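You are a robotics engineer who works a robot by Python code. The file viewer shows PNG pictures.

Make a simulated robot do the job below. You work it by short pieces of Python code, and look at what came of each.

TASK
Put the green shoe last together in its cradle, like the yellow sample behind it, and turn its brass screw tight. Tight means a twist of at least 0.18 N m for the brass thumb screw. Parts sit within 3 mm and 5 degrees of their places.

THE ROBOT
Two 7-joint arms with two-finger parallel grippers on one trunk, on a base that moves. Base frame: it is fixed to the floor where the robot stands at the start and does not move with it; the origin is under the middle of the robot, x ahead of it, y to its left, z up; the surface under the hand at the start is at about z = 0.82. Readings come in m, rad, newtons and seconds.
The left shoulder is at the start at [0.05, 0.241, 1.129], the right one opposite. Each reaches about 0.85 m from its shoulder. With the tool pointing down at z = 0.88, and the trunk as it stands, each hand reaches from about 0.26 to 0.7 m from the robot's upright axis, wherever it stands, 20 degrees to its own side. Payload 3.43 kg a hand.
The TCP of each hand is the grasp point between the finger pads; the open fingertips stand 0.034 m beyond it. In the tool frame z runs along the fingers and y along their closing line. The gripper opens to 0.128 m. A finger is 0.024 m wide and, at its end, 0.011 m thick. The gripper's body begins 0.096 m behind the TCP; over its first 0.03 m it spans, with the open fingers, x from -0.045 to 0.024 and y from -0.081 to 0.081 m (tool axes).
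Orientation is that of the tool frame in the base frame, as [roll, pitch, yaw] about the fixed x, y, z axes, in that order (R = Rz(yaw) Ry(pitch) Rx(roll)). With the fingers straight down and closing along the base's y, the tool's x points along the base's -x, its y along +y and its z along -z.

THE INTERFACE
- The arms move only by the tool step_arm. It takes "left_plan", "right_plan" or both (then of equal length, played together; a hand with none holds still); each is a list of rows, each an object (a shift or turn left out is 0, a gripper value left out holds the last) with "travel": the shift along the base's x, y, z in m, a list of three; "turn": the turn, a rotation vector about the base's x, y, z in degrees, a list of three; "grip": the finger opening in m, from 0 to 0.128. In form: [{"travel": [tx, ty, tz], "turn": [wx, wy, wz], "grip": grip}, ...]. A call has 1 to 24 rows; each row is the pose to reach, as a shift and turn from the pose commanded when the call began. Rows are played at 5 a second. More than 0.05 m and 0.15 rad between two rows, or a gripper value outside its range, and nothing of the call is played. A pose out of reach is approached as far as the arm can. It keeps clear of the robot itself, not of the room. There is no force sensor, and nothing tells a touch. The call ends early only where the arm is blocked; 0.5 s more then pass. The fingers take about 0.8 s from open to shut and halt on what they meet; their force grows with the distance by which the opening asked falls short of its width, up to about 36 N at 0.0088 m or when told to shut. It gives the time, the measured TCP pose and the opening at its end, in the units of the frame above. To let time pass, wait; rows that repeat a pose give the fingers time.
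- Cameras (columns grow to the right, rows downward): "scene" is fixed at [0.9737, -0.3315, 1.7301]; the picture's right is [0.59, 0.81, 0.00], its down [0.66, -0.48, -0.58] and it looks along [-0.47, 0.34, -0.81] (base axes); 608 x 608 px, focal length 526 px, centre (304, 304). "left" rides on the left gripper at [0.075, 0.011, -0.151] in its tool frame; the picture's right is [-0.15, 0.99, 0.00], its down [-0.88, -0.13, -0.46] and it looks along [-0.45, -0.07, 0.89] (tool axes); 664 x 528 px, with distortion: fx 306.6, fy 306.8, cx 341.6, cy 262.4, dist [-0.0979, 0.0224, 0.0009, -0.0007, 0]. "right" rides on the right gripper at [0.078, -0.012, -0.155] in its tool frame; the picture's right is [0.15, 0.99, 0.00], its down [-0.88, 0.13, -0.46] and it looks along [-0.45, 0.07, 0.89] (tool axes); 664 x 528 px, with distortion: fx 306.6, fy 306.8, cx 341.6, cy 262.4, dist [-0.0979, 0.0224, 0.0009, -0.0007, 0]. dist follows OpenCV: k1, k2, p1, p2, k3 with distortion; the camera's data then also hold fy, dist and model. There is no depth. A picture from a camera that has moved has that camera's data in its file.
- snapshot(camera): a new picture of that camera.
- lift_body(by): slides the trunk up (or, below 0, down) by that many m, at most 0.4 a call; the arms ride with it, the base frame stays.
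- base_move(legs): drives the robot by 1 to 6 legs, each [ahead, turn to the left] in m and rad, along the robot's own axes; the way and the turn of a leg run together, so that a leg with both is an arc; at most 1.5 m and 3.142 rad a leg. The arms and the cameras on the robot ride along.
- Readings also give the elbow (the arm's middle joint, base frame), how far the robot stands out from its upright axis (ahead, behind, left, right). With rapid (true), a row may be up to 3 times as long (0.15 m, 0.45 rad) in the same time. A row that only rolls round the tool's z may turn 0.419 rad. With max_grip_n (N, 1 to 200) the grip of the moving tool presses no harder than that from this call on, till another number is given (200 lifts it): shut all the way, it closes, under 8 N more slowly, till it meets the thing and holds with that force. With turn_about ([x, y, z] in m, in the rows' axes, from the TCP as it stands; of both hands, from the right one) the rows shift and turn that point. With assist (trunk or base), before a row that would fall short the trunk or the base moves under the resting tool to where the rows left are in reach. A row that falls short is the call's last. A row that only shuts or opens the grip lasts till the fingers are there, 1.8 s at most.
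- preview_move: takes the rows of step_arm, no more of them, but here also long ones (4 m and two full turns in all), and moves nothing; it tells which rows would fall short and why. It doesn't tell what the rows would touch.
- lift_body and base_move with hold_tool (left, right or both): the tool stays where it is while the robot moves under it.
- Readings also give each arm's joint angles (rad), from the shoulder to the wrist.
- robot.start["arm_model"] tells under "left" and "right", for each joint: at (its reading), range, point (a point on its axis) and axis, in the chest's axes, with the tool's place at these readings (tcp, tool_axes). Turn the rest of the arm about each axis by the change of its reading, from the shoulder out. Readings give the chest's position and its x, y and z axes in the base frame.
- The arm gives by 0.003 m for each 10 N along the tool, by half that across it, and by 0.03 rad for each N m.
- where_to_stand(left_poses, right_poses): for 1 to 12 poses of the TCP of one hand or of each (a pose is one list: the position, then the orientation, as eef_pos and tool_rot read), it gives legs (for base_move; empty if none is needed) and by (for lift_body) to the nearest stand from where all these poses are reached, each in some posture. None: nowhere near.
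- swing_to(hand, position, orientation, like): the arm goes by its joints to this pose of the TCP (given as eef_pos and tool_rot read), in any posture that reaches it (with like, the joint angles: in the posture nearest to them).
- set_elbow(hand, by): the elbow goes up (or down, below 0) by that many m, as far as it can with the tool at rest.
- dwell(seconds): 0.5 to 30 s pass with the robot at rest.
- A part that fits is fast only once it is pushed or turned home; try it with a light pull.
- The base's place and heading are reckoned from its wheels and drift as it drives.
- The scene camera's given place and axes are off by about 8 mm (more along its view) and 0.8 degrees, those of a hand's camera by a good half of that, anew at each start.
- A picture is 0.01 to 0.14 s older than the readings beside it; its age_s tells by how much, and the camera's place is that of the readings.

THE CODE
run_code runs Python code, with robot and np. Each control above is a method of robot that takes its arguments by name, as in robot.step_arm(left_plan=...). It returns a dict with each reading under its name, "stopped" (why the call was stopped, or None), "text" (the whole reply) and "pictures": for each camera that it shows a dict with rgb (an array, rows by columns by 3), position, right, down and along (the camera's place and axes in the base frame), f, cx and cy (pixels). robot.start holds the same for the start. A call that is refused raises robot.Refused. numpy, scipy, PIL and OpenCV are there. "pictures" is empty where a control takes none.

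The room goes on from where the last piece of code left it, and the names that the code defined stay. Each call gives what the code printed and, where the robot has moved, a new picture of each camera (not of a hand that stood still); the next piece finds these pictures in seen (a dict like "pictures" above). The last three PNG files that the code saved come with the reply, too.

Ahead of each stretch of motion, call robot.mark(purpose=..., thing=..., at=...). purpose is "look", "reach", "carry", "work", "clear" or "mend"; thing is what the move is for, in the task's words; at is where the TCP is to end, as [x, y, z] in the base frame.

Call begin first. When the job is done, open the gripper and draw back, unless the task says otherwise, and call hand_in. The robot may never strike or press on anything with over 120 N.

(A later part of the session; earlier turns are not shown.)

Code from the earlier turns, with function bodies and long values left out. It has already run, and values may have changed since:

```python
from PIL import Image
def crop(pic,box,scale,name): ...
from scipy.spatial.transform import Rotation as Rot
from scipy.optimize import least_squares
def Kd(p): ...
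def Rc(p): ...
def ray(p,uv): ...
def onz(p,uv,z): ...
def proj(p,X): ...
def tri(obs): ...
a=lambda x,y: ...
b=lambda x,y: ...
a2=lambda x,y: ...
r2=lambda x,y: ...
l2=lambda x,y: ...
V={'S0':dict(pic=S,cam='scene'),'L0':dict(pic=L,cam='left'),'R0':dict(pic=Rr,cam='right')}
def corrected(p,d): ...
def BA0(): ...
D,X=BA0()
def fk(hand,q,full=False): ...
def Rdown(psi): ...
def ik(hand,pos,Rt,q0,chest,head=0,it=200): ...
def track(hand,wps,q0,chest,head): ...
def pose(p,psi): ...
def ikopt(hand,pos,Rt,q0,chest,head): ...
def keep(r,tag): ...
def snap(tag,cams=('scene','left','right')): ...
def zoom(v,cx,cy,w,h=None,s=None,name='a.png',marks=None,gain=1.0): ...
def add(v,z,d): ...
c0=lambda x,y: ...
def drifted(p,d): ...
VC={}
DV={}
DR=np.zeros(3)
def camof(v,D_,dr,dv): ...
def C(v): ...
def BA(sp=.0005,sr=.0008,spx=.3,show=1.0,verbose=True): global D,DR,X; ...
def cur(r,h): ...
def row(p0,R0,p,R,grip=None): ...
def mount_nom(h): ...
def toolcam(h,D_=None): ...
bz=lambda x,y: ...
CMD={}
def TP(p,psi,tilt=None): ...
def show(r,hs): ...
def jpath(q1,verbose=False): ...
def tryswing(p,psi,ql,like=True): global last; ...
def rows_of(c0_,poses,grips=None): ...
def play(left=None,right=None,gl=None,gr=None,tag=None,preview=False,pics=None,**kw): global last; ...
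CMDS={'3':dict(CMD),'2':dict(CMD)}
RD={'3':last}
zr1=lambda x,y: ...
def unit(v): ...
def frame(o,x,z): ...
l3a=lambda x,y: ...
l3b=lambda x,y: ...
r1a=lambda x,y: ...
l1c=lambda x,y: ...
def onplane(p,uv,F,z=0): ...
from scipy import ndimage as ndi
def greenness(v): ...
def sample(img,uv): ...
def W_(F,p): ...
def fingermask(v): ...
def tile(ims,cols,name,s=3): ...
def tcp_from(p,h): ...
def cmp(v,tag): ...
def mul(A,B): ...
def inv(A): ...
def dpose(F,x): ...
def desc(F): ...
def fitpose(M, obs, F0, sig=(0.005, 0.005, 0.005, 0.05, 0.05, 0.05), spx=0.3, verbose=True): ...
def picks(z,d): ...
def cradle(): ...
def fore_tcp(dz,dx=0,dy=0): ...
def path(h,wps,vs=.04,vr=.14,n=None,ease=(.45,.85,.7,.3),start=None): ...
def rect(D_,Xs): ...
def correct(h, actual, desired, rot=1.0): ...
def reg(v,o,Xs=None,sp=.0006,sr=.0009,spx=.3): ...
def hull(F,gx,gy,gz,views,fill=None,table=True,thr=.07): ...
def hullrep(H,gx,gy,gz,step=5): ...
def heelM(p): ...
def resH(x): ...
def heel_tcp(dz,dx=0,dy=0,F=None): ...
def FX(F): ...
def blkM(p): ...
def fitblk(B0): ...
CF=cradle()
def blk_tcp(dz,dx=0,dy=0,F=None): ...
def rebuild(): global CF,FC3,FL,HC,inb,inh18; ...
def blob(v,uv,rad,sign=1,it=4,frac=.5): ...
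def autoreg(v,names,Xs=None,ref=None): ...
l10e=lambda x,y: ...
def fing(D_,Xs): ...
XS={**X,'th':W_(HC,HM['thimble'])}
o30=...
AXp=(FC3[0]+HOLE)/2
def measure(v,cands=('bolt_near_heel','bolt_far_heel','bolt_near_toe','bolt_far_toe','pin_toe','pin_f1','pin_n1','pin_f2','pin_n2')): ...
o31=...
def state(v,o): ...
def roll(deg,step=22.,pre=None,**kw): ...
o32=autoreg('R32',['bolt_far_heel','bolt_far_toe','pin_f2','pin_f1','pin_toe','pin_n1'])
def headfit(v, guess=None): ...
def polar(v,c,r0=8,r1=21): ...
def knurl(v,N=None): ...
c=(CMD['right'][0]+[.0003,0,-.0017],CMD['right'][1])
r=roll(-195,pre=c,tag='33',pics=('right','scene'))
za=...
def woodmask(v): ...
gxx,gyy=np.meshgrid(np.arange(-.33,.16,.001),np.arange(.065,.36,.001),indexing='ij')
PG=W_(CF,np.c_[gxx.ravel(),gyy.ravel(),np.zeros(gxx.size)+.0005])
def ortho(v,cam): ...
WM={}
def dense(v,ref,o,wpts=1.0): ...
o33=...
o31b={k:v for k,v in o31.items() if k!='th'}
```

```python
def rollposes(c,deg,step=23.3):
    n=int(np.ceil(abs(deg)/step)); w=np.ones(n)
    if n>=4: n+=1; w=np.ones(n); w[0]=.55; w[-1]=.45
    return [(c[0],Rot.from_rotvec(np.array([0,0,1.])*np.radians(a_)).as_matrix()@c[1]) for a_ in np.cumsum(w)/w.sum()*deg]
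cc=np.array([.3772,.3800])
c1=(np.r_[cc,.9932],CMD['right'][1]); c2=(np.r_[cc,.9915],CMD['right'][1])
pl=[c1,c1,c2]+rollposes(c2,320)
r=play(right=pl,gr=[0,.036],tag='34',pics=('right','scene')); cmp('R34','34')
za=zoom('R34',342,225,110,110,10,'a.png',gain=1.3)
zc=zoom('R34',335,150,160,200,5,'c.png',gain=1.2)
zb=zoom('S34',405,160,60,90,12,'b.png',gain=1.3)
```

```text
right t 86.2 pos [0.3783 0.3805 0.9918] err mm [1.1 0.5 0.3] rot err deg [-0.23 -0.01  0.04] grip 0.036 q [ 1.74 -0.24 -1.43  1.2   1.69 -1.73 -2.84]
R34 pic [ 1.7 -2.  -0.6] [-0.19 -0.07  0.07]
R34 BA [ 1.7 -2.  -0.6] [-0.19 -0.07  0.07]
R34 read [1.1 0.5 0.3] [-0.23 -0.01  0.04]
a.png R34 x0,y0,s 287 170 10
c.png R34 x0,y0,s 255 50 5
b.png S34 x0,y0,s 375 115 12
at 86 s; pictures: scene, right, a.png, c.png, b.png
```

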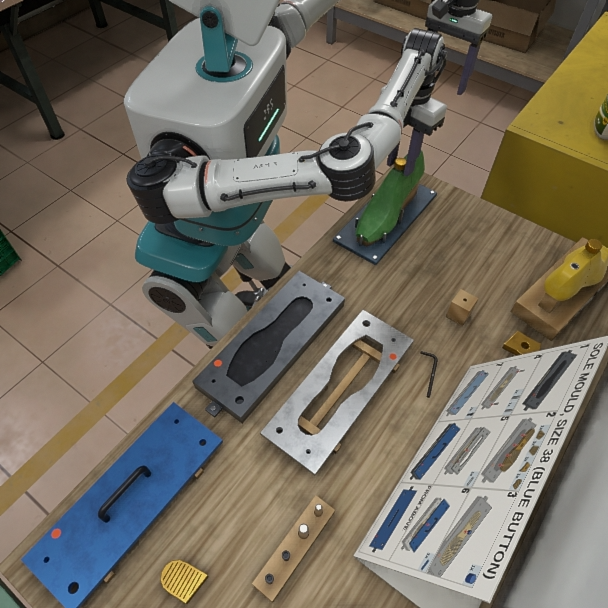

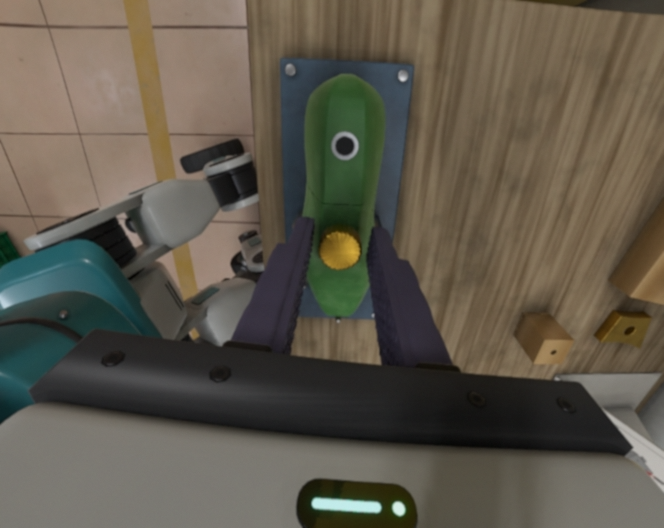

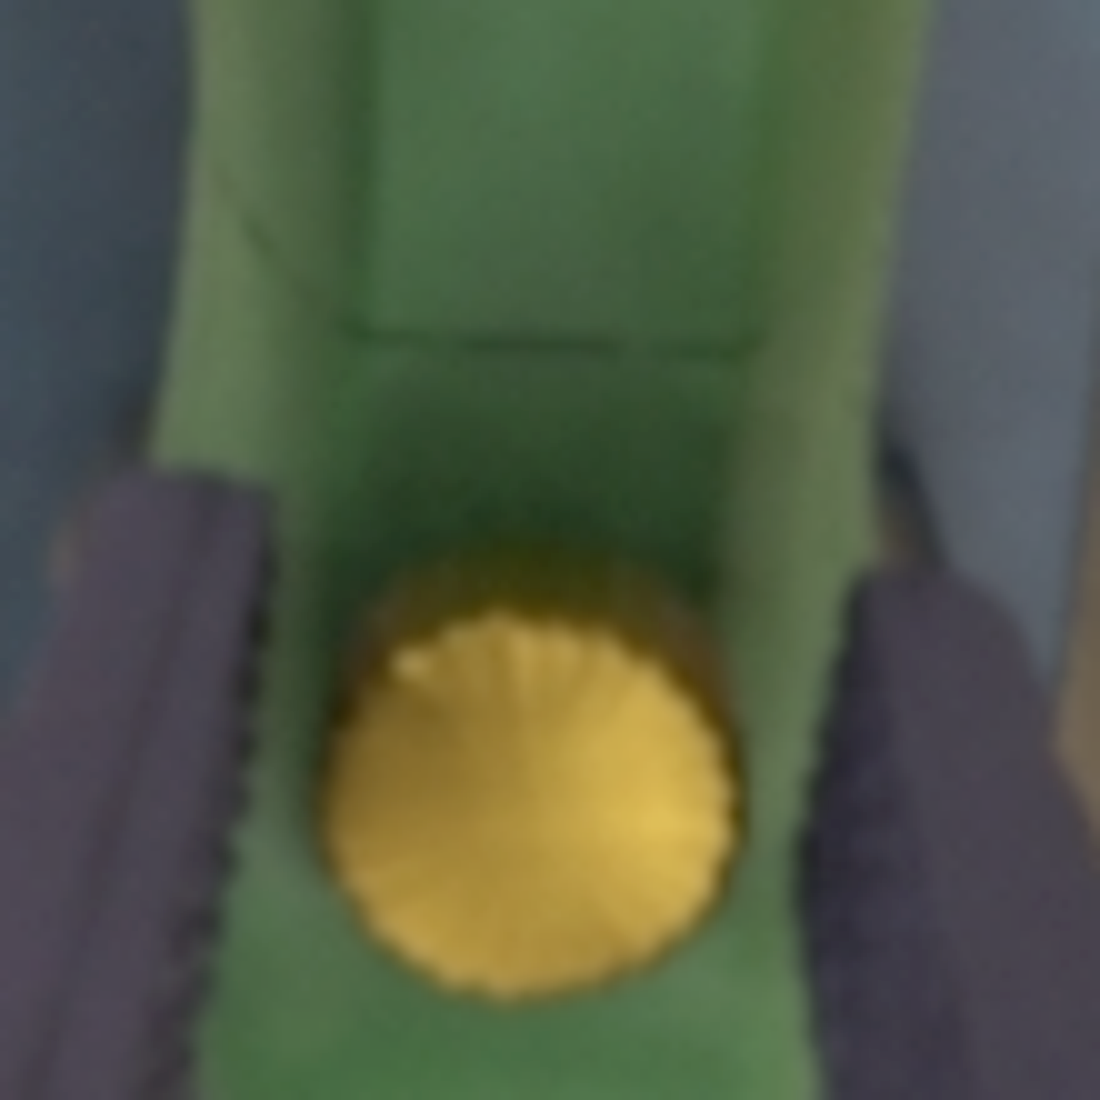

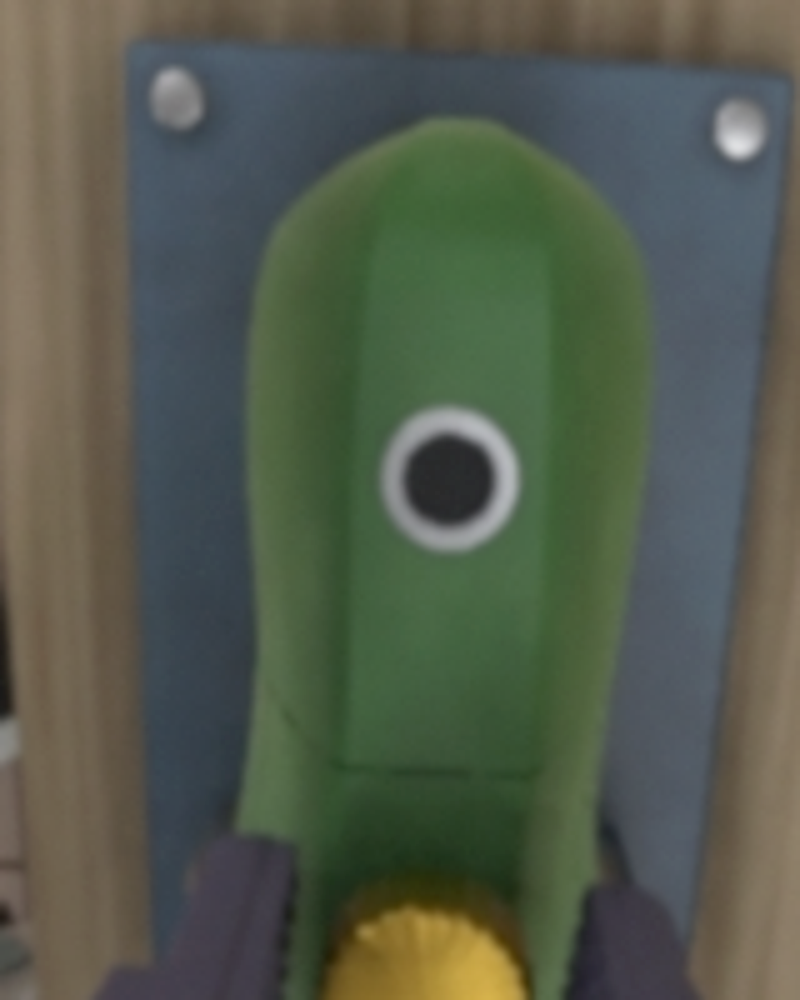

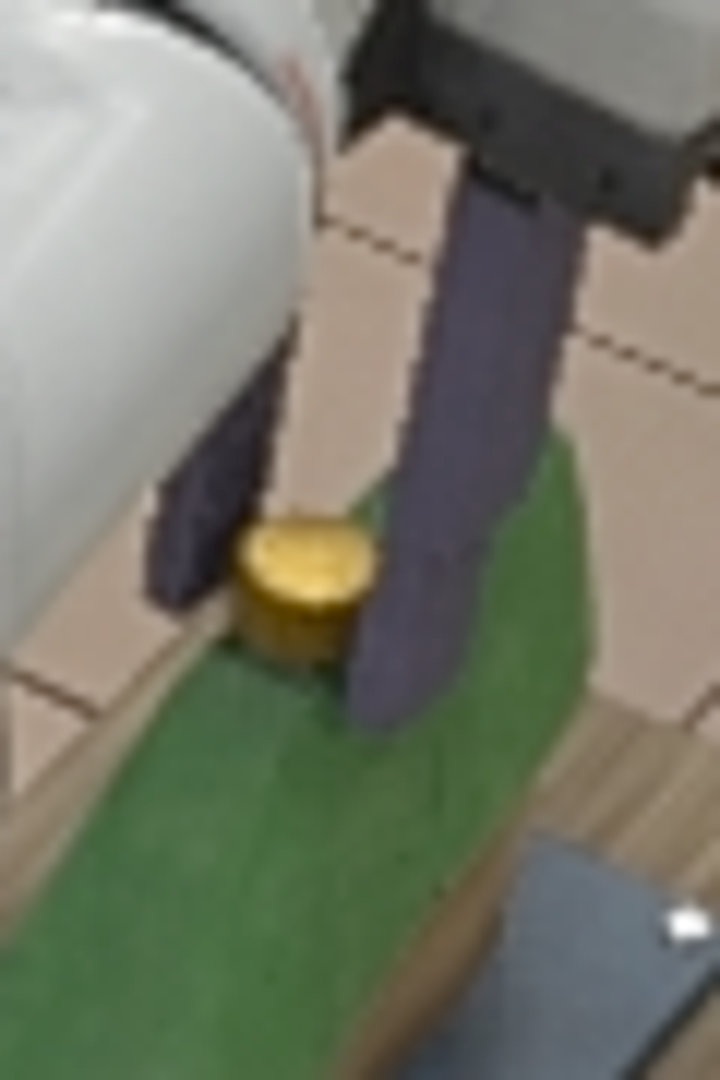

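```python
o34=picks(zc,dict(bolt_near_heel=(177,98),bolt_far_heel=(739,128)))
o34['pin_toe']=blob('R34',proj(C('R34'),X['pin_toe'])[0],5)
reg('R34',o34,XS,sp=.001,sr=.001); act=dense('R34','R30',o34)
def headz(v):
    cam=C(v); th=onz(cam,blob(v,proj(cam,XS['th'])[0],11,-1,frac=.6),.9535); u=headfit(v,proj(cam,[AXp[0],AXp[1],.973])[0])
    o,d_=ray(cam,u); ax_=CF[1][:,0]; k=((th-o)@ax_+.0577)/(d_@ax_); p=o+k*d_
    print(v,'thimble in cradle',(CF[1].T@(th-CF[0])*1000).round(2),'head px',u.round(2),'head top',(p*1000).round(2)); return p
for v in ('R30','R31','R34'): hp_=headz(v)
off=(hp_-act[0]); off[2]=0; print('head - tcp',off*1000, act[1].T@off*1000)
```

```text
reg R34 [ 0.51 -1.45 -0.92] [0.04 0.01 0.01] rms 0.13
R34 n 69678 ncc 0.993 tcp [378.92 379.56 991.78] tilt [ 0.05 -0.09] yaw err 0.001 pts rms 0.24
R30 thimble in cradle [-211.49   -0.22  133.5 ] head px [340.45 248.02] head top [376.79 379.4  977.11]
R31 thimble in cradle [-211.77   -0.14  133.5 ] head px [340.29 248.06] head top [377.58 379.92 974.86]
R34 thimble in cradle [-211.66   -0.08  133.5 ] head px [339.29 249.73] head top [377.45 379.77 973.97]
head - tcp [-1.4735  0.2036  0.    ] [ 0.4564 -1.4157 -0.0015]
at 86 s; pictures: none, as the robot has not moved
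```

```python
cc=np.array([.3763,.3802]); ZC=.9915
def regview(v,names):
    o={}
    for k in names:
        u=proj(C(v),XS[k])[0]; u=blob(v,u,10 if k[:4]=='bolt' else 6); o[k]=blob(v,u,9.5 if k[:4]=='bolt' else 5.5)
    P3=np.array([XS[k] for k in o]); uv=np.array(list(o.values()))
    f=lambda d:np.r_[d/.001,((proj(camof(v,D,DR,d),P3)-uv)/.6).ravel()]
    DV[v]=least_squares(f,np.zeros(6),x_scale=.001,loss='soft_l1').x; VC[v]=camof(v,D,DR,DV[v])
    return dense(v,'R30',o,wpts=.3)
NA=['bolt_near_heel','bolt_far_heel','pin_toe']; NB=['bolt_near_heel','pin_n2','pin_n1','bolt_near_toe','pin_toe']
def stroke(tag,deg=-320,F=20,press=.0012):
    c1=(np.r_[cc,ZC],CMD['right'][1]); c2=(np.r_[cc,ZC-press],CMD['right'][1])
    r=play(right=[c1,c1,c2]+rollposes(c2,deg),gr=[.036,0.0],max_grip_n=F,tag=tag,pics=('right','scene')); return r
def rewind(tag,deg=320):
    c1=(np.r_[cc,ZC],CMD['right'][1])
    return play(right=[CMD['right']]+rollposes(c1,deg),gr=.036,tag=tag,pics=('right','scene'))
for i in (35,37):
    r=stroke(str(i)); regview('R%d'%i,NB); print(headfit('R%d'%i))
    if r['stopped']: break
    ZC-=.0006
    r=rewind(str(i+1)); act=regview('R%d'%(i+1),NA); hp_=headz('R%d'%(i+1)); off=hp_-act[0]; print('head - tcp',(off*1000).round(2))
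zb=zoom('S38',405,160,60,90,12,'b.png',gain=1.3)
za=zoom('R38',342,225,110,110,10,'a.png',gain=1.3)
```

```text
right t 90.9 pos [0.3766 0.3795 0.9906] err mm [ 0.3 -0.7  0.3] rot err deg [-0.01 -0.07 -0.14] grip 0.0245 q [ 1.96 -0.24 -1.72  1.2   2.02 -1.5   2.69]
R35 n 52208 ncc 0.987 tcp [377.69 380.29 990.99] tilt [ 0.06 -0.08] yaw err -0.014 pts rms 0.26
[340.3516 249.3375]
right t 94.9 pos [0.3766 0.3794 0.9905] err mm [ 0.3 -0.8 -0.4] rot err deg [-0.06  0.02  0.21] grip 0.0356 q [ 1.71 -0.24 -1.41  1.21  1.65 -1.74 -2.83]
R36 n 69461 ncc 0.994 tcp [377.57 379.16 991.07] tilt [-0.07  0.12] yaw err 0.105 pts rms 0.87
R36 thimble in cradle [-211.3    -1.52  133.5 ] head px [339.99 250.15] head top [376.59 379.15 972.94]
head - tcp [ -0.98  -0.02 -18.13]
right t 99.4 pos [0.3778 0.3807 0.9891] err mm [ 1.5  0.5 -0.6] rot err deg [ 0.14  0.11 -0.14] grip 0.0249 q [ 1.97 -0.23 -1.72  1.21  2.02 -1.49  2.69]
R37 n 51710 ncc 0.987 tcp [378.31 380.26 990.26] tilt [-0.16  0.16] yaw err -0.04 pts rms 0.29
[340.1658 249.4113]
right t 103.3 pos [0.3767 0.3796 0.9902] err mm [ 0.4 -0.6 -0.1] rot err deg [-0.16 -0.06  0.38] grip 0.0355 q [ 1.71 -0.24 -1.41  1.21  1.66 -1.74 -2.83]
R38 n 69422 ncc 0.993 tcp [377.   379.14 990.25] tilt [-0.01  0.06] yaw err 0.242 pts rms 0.93
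R38 thimble in cradle [-211.07    0.01  133.5 ] head px [342.58 250.27] head top [377.66 379.22 971.4 ]
head - tcp [  0.66   0.08 -18.85]
b.png S38 x0,y0,s 375 115 12
a.png R38 x0,y0,s 287 170 10
at 103 s; pictures: scene, b.png, a.png
```

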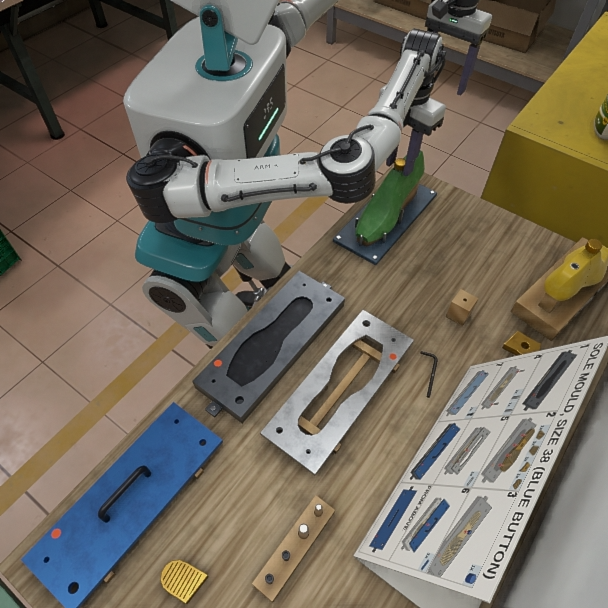

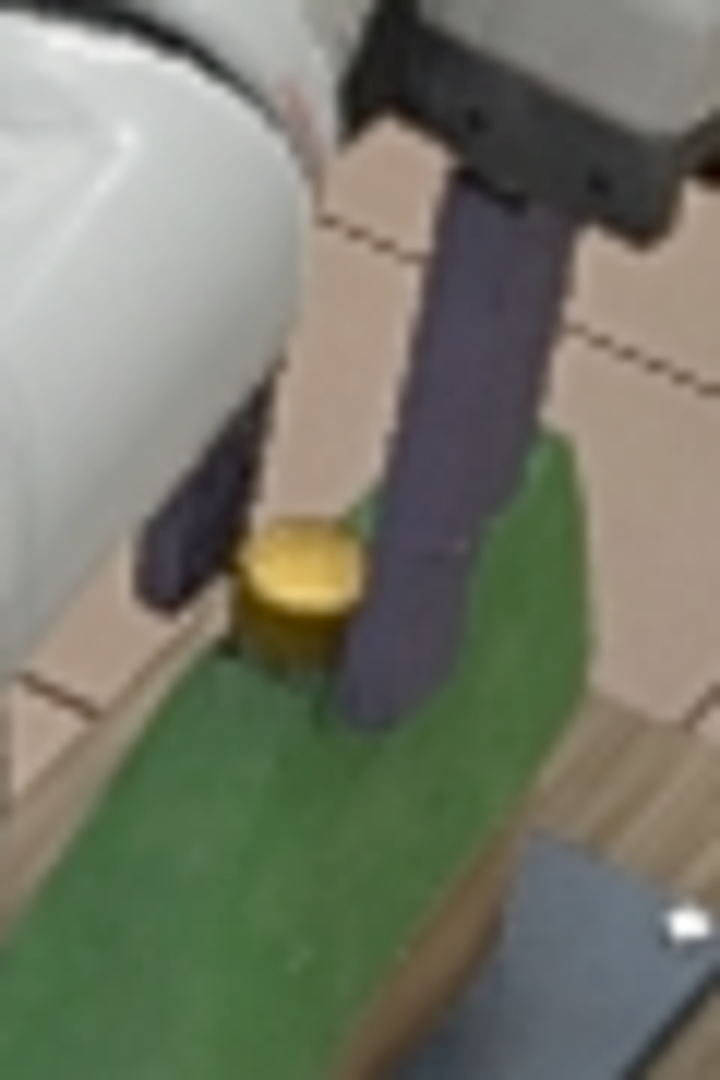

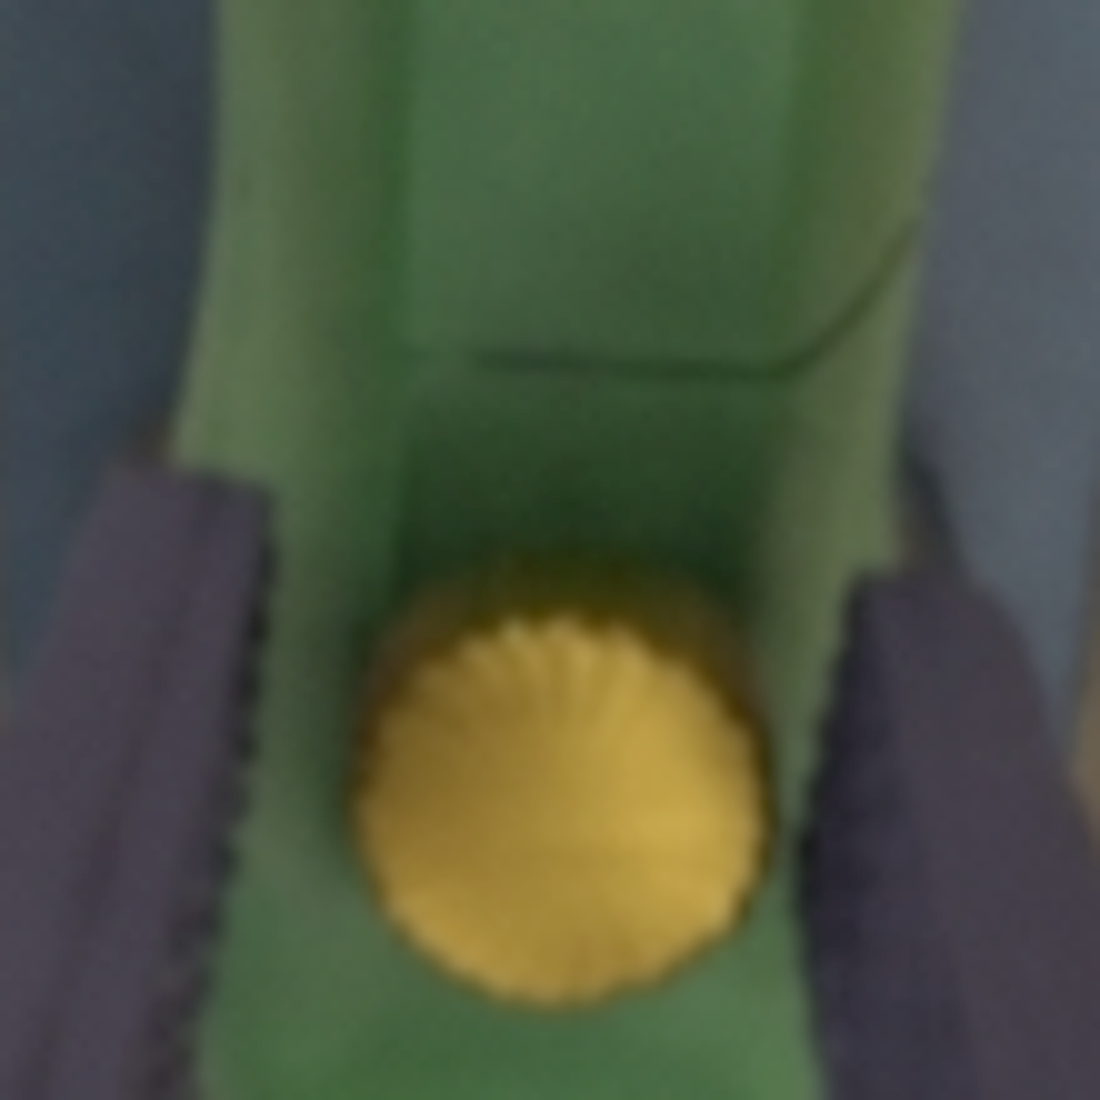

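```python
cc=np.array([.3764,.3802])
r=stroke('39',press=.001); regview('R39',NB); print(headfit('R39'))
za=zoom('R39',342,200,300,260,4,'a.png',gain=1.3,marks=[(proj(C('R39'),[XS[k] for k in XS if k[:3] in('bol','pin','th')]),(255,0,0))])
ims=[np.array(Image.fromarray(V[v]['pic']['rgb'][150:182,386:418]).resize((384,384),Image.BICUBIC)) for v in ('S33','S35','S37','S39')]
Image.fromarray(np.concatenate([np.concatenate(ims[:2],1),np.concatenate(ims[2:],1)])).save('b.png')
for v in ('R33','R35','R37','R39'):
    cam=C(v); th=onz(cam,blob(v,proj(cam,XS['th'])[0],11,-1,frac=.6),.9535); print(v,(CF[1].T@(th-CF[0])*1000).round(2))
```

```text
right t 108.1 pos [0.377  0.3808 0.9892] err mm [ 0.6  0.6 -0.1] rot err deg [-0.15  0.05 -0.54] grip 0.0246 q [ 1.96 -0.24 -1.71  1.2   2.01 -1.5   2.7 ]
R39 n 52207 ncc 0.987 tcp [377.81 380.63 990.25] tilt [0.02 0.05] yaw err -0.514 pts rms 0.31
[340.36   249.2529]
a.png R39 x0,y0,s 192 70 4
R33 [-211.97    0.72  133.5 ]
R35 [-212.02    0.63  133.5 ]
R37 [-211.77    0.97  133.5 ]
R39 [-211.7     1.48  133.5 ]
at 108 s; pictures: scene, right, a.png, b.png
```

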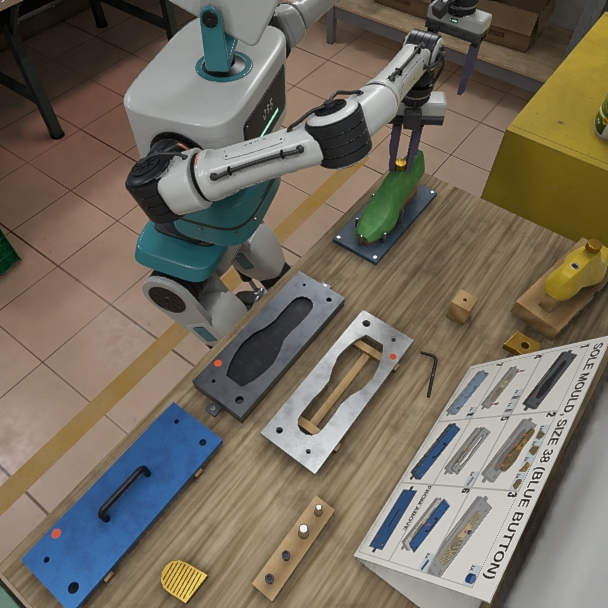

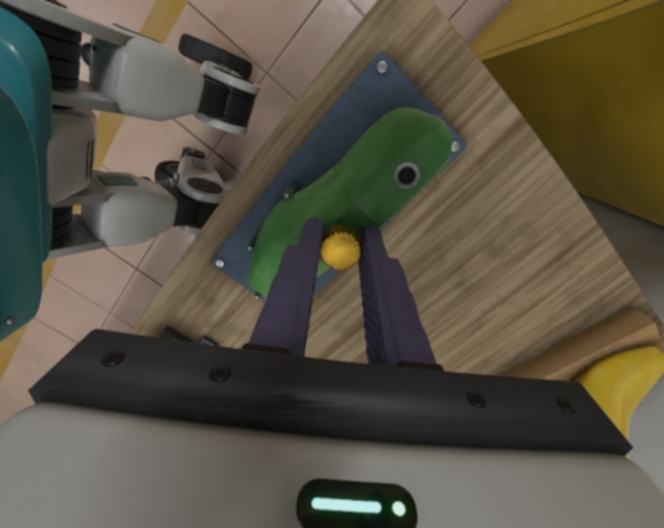

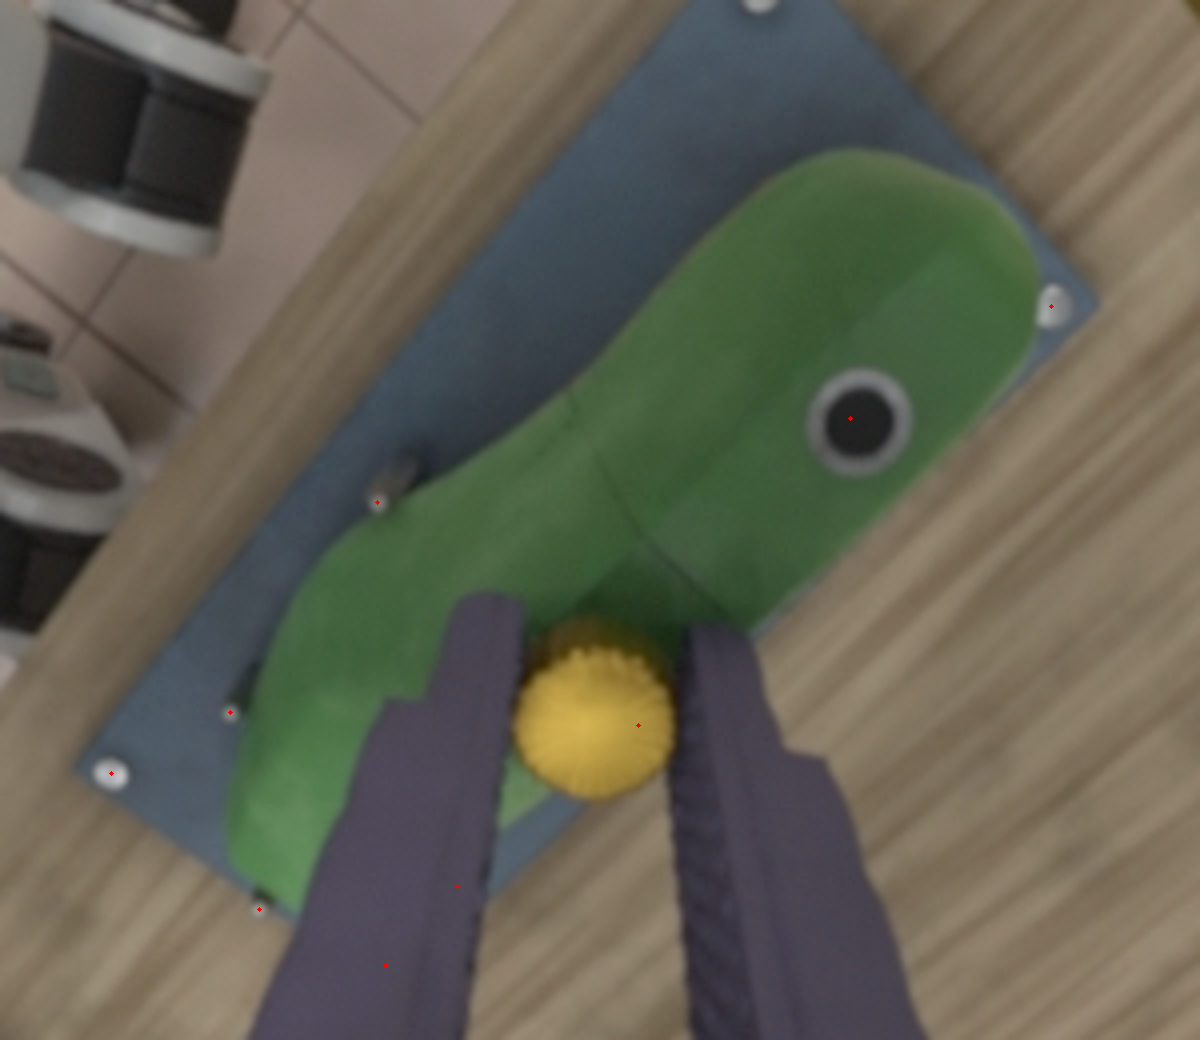

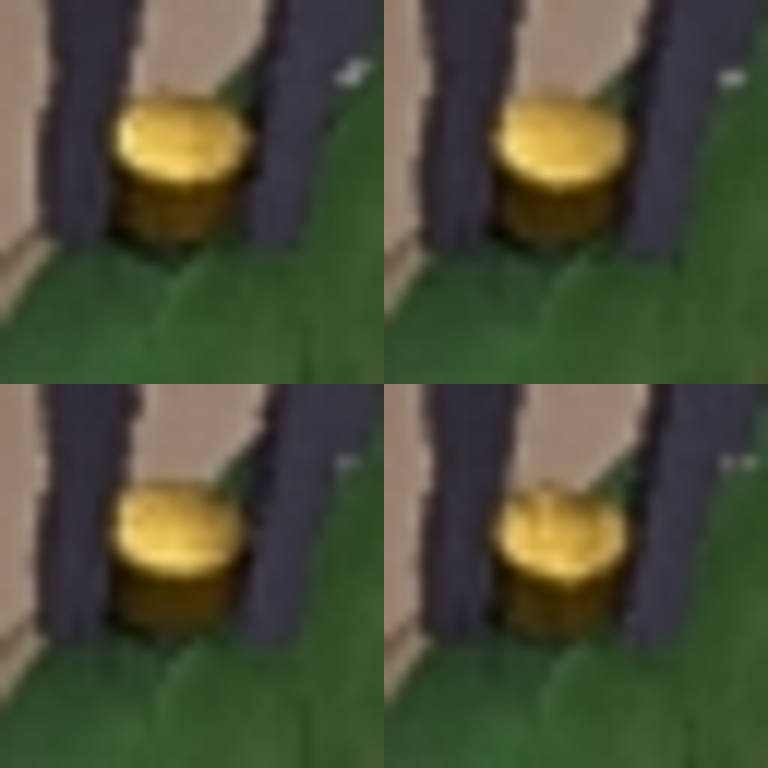

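```python
for v in ('R33','R35','R37','R39'): headz(v)
def polar3(v,rs=np.arange(.45,1.2,.0125)):
    cam=toolcam('right'); c=headfit(v); c3=onplane(cam,c+[0,.9],(np.zeros(3),np.eye(3)),.019)
    an=np.radians(np.arange(0,360,.5)); g=V[v]['pic']['rgb'].astype(float)[...,:2].mean(2)
    return np.array([ndi.map_coordinates(g,proj(cam,c3+.0125*r_*np.c_[np.cos(an),np.sin(an),0*an])[:,::-1].T,order=3) for r_ in rs])
vs_=['R26','R27','R31','R32','R33','R34','R35','R36','R37','R38','R39']; out=[]
for v in vs_:
    P_=np.log(polar3(v)+10); Hh=P_-ndi.gaussian_filter1d(P_,12,axis=1,mode='wrap'); out+=[np.clip(128+Hh*1500,0,255),np.zeros((4,720))]
    F=np.abs(np.fft.rfft(Hh[20:42].mean(0))); k=np.argsort(-F[15:50])[:4]+15; print(v,k,F[k].round(1))
Image.fromarray(np.concatenate(out).astype(np.uint8)).resize((1440,1056)).save('a.png')
```

```text
R33 thimble in cradle [-211.97    0.72  133.5 ] head px [340.43 247.27] head top [377.37 380.06 973.46]
R35 thimble in cradle [-212.02    0.63  133.5 ] head px [340.37 249.39] head top [376.86 379.98 972.46]
R37 thimble in cradle [-211.77    0.97  133.5 ] head px [340.13 249.47] head top [377.38 379.86 971.7 ]
R39 thimble in cradle [-211.7     1.48  133.5 ] head px [340.33 249.4 ] head top [377.68 379.87 969.88]
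R26 [23 24 26 22] [6.4 5.6 4.2 3.3]
R27 [24 23 26 25] [6.5 6.3 5.4 3.6]
R31 [25 18 22 19] [5.1 4.9 4.2 3.3]
R32 [26 23 19 20] [6.  5.  4.5 3.4]
R33 [24 20 26 17] [5.9 3.6 3.2 2.6]
R34 [25 22 18 24] [4.2 4.1 3.  2.8]
R35 [24 20 17 26] [6.5 4.7 3.4 3.4]
R36 [25 23 21 18] [4.6 3.1 2.3 2.1]
R37 [24 23 19 27] [5.6 4.2 4.1 3.1]
R38 [25 22 23 24] [3.4 3.  3.  2.4]
R39 [24 23 19 22] [5.6 5.5 5.1 3.1]
at 108 s; pictures: a.png
```

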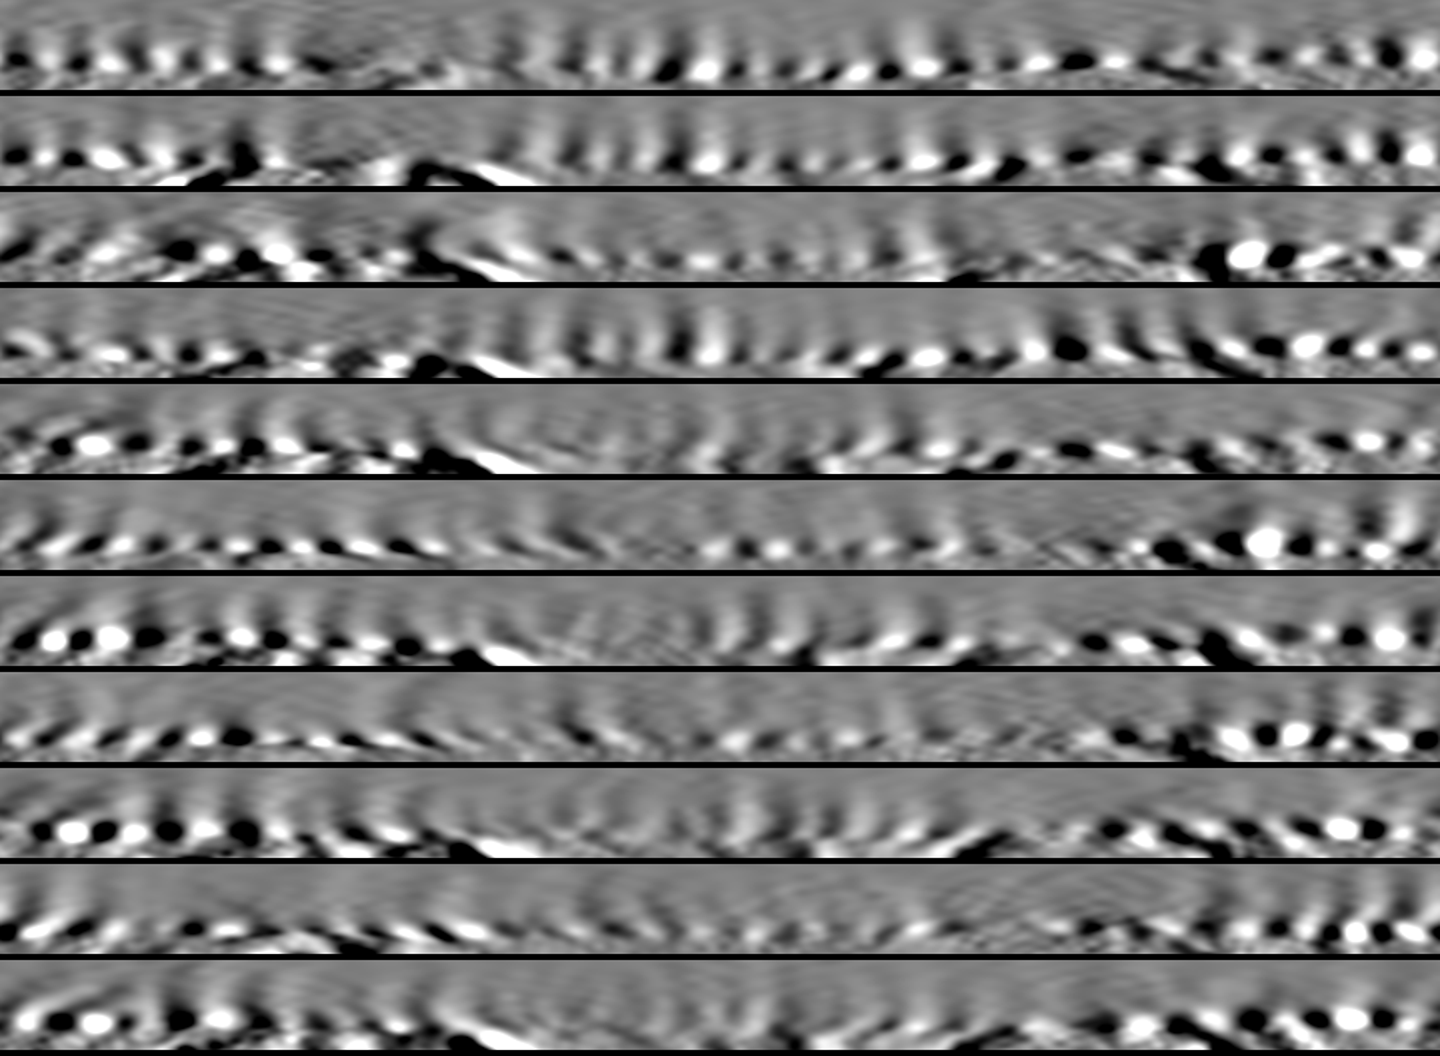

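```python
ZC=.9900; cc=np.array([.3766,.3803])
r=rewind('40'); act=regview('R40',NA); hp_=headz('R40'); print('head - tcp',((hp_-act[0])*1000).round(2))
def kphase(v,N=24):
    P_=np.log(polar3(v)+10); Hh=P_-ndi.gaussian_filter1d(P_,12,axis=1,mode='wrap'); p=np.clip(Hh[20:44].mean(0),-.04,.04); F=np.fft.rfft(p)[N]; return round(float((-np.degrees(np.angle(F))/N)%(360/N)),1),round(abs(F),1)
for v in vs_+['R40']: print(v,kphase(v))
ims=[np.array(Image.fromarray(V[v]['pic']['rgb'][150:182,386:418]).resize((384,384),Image.BICUBIC)) for v in ('S34','S36','S38','S40')]
Image.fromarray(np.concatenate([np.concatenate(ims[:2],1),np.concatenate(ims[2:],1)])).save('b.png')
ims=[np.array(Image.fromarray(V[v]['pic']['rgb'][195:275,300:380]).resize((480,480),Image.BICUBIC)) for v in ('R34','R36','R38','R40')]
Image.fromarray(np.concatenate([np.concatenate(ims[:2],1),np.concatenate(ims[2:],1)])).point(lambda x:255*(x/255)**.7).save('a.png')
```

```text
right t 112.1 pos [0.3767 0.3808 0.9887] err mm [ 0.1  0.5 -1.3] rot err deg [-0.15 -0.12  0.33] grip 0.0357 q [ 1.7  -0.24 -1.41  1.2   1.65 -1.74 -2.83]
R40 n 69392 ncc 0.994 tcp [377.3  379.62 989.8 ] tilt [-0.01 -0.03] yaw err 0.226 pts rms 0.94
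R40 thimble in cradle [-211.38   -0.81  133.5 ] head px [340.62 250.21] head top [376.83 379.3  970.9 ]
head - tcp [ -0.48  -0.32 -18.89]
R26 (10.7, np.float64(5.5))
R27 (10.2, np.float64(6.0))
R31 (10.2, np.float64(2.7))
R32 (8.8, np.float64(1.7))
R33 (10.1, np.float64(6.1))
R34 (0.4, np.float64(3.5))
R35 (15.0, np.float64(6.3))
R36 (5.9, np.float64(2.7))
R37 (4.8, np.float64(5.4))
R38 (10.7, np.float64(3.4))
R39 (7.8, np.float64(4.8))
R40 (13.1, np.float64(1.9))
at 112 s; pictures: scene, right, b.png, a.png
```

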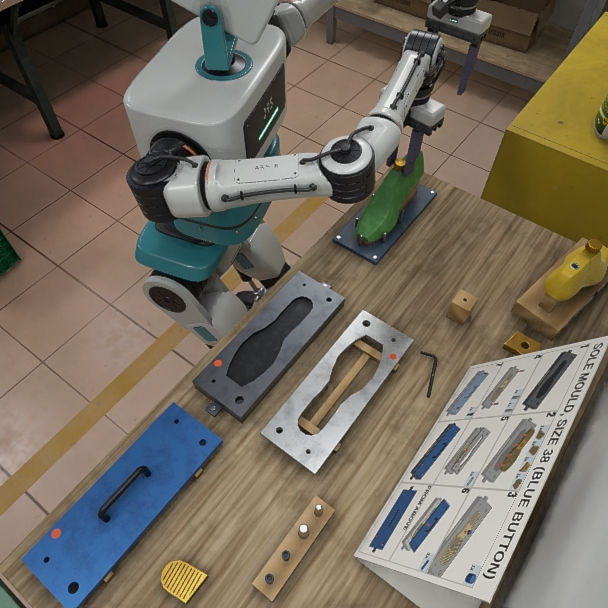

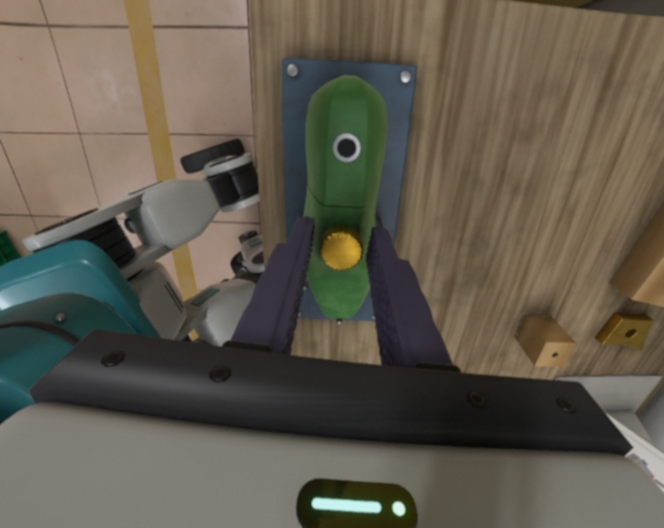

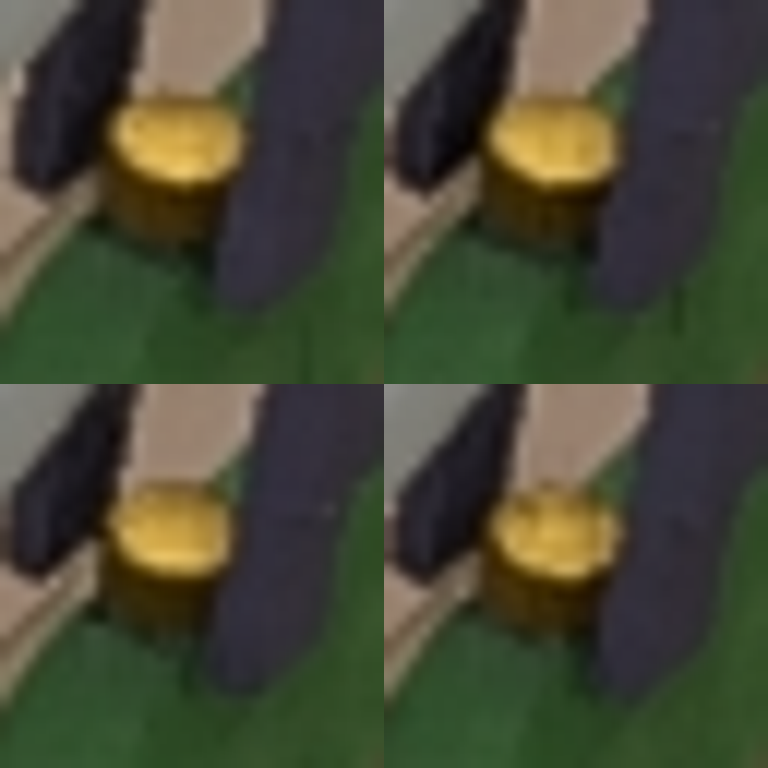

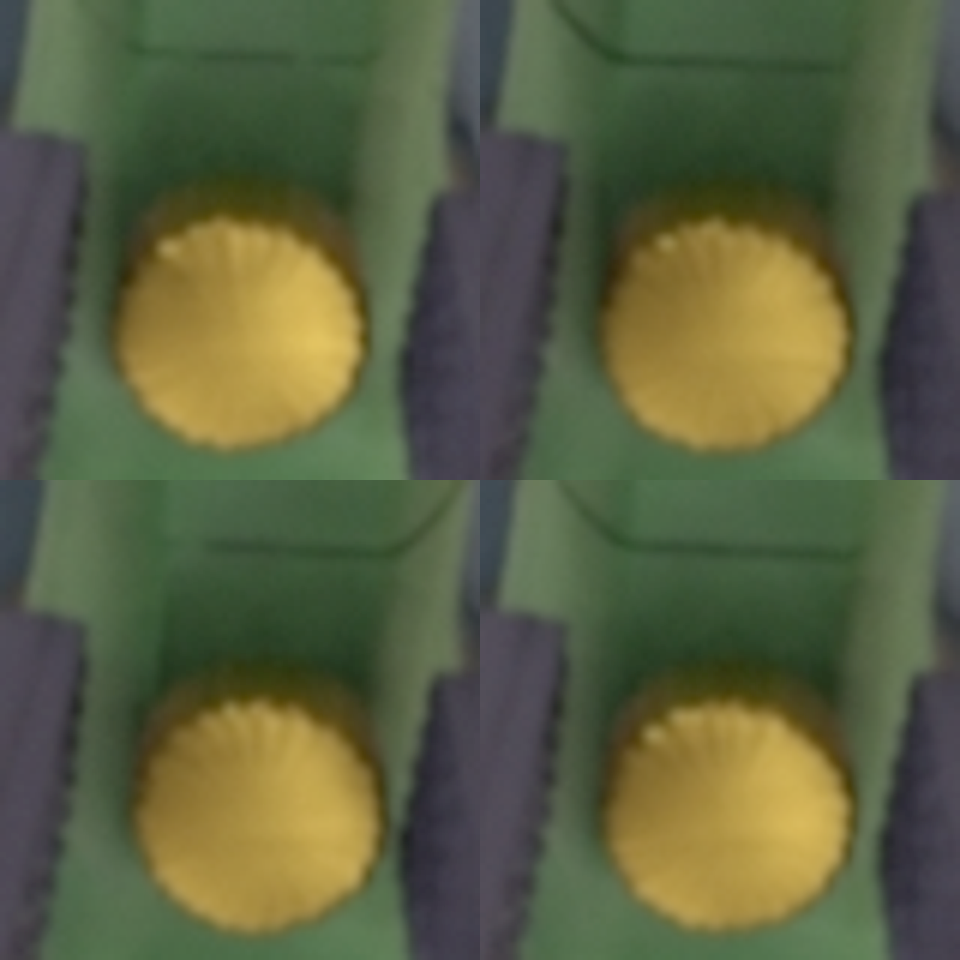

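```python
r=stroke('41',deg=-160,press=.0007); print(kphase('R41'))
za=zoom('R41',342,200,300,300,3,'a.png',gain=1.3,marks=[(proj(C('R41'),[XS[k] for k in XS if k[:3] in('bol','pin','th')]),(255,0,0))])
ph=kphase('R41')[0]; dph=(ph-13.1+7.5)%15-7.5; print('phase change',dph)
if abs(dph)<2.5 and not r['stopped']:
    r=play(right=rollposes(CMD['right'],-160),tag='42',pics=('right','scene')); regview('R42',NB); headz('R42'); print(kphase('R42'))
```

```text
right t 115.3 pos [0.3772 0.379  0.9892] err mm [ 0.6 -1.3 -0.1] rot err deg [-0.23 -0.17 -0.16] grip 0.0247 q [ 1.79 -0.23 -1.51  1.2   1.77 -1.67 -0.05]
(12.5, np.float64(1.4))
a.png R41 x0,y0,s 192 50 3
phase change -0.5999999999999996
right t 117.3 pos [0.3762 0.3806 0.9894] err mm [-0.4  0.3  0.1] rot err deg [ 0.25 -0.29  0.15] grip 0.0247 q [ 1.95 -0.24 -1.7   1.21  1.98 -1.51  2.7 ]
R42 n 51026 ncc 0.986 tcp [377.57 381.66 990.47] tilt [0.13 0.29] yaw err 0.227 pts rms 0.33
R42 thimble in cradle [-211.39    3.17  133.5 ] head px [339.46 251.77] head top [378.45 379.77 970.39]
(11.0, np.float64(2.9))
at 117 s; pictures: scene, right, a.png
```

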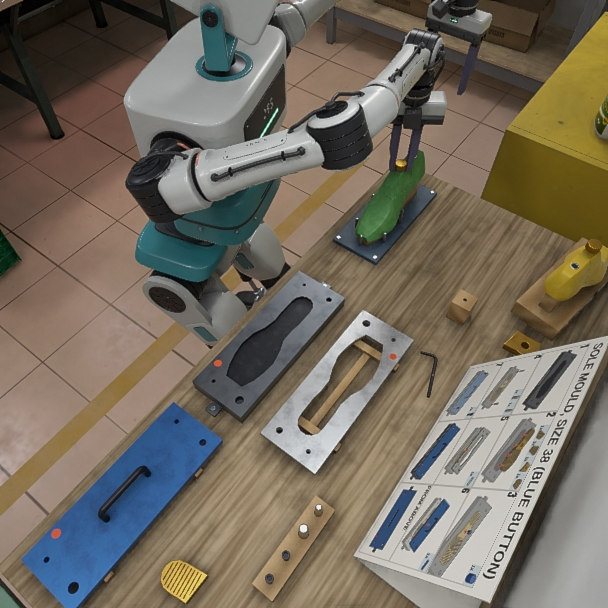

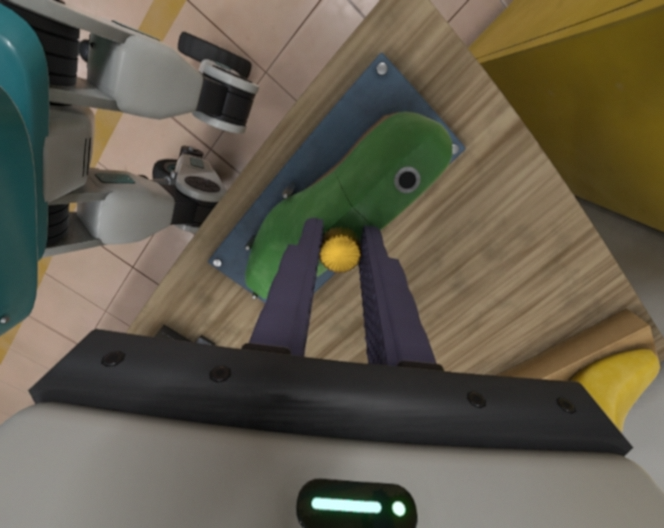

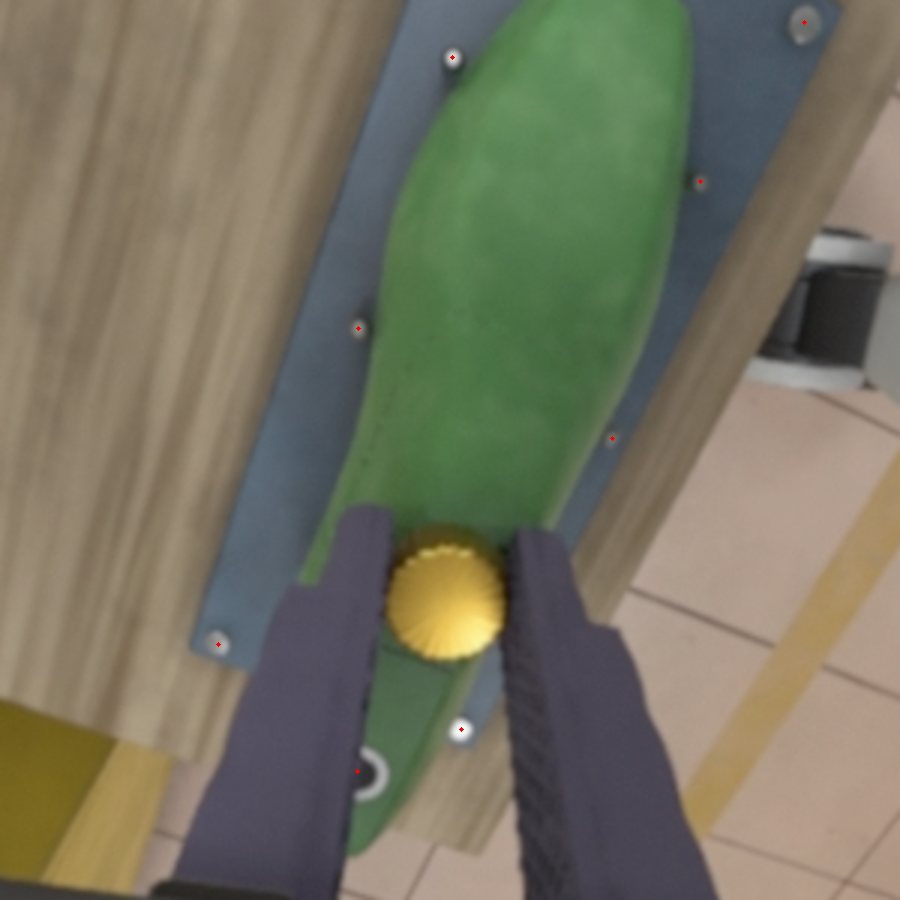

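```python
za=zoom('R42',342,200,300,260,4,'a.png',gain=1.3,marks=[(proj(C('R42'),[XS[k] for k in XS if k[:3] in('bol','pin','th')]),(255,0,0))])
ims=[np.array(Image.fromarray(V[v]['pic']['rgb'][145:255,345:435]).resize((540,660),Image.BICUBIC)) for v in ('S39','S42')]
Image.fromarray(np.concatenate(ims,1)).point(lambda x:255*(x/255)**.8).save('b.png')
for v in ('R33','R35','R37','R39','R42'):
    r_=RD[v[1:]]; print(v,'yaw read',np.degrees(Rot.from_matrix(cur(r_,'right')[1]@CMDS[v[1:]]['right'][1].T).as_rotvec()).round(2),r_['right_joint angles'])
zc=zoom('R42',340,248,70,70,14,'c.png',gain=1.3)
```

```text
a.png R42 x0,y0,s 192 70 4
R33 yaw read [-0.01 -0.07 -0.08] [1.986, -0.239, -1.735, 1.201, 2.042, -1.487, 2.681]
R35 yaw read [-0.01 -0.07 -0.14] [1.965, -0.237, -1.721, 1.204, 2.016, -1.496, 2.69]
R37 yaw read [ 0.14  0.11 -0.14] [1.969, -0.232, -1.721, 1.208, 2.021, -1.492, 2.688]
R39 yaw read [-0.15  0.05 -0.54] [1.96, -0.237, -1.712, 1.203, 2.007, -1.501, 2.7]
R42 yaw read [ 0.25 -0.29  0.15] [1.946, -0.236, -1.695, 1.206, 1.983, -1.51, 2.695]
c.png R42 x0,y0,s 305 213 14
at 117 s; pictures: a.png, b.png, c.png
```

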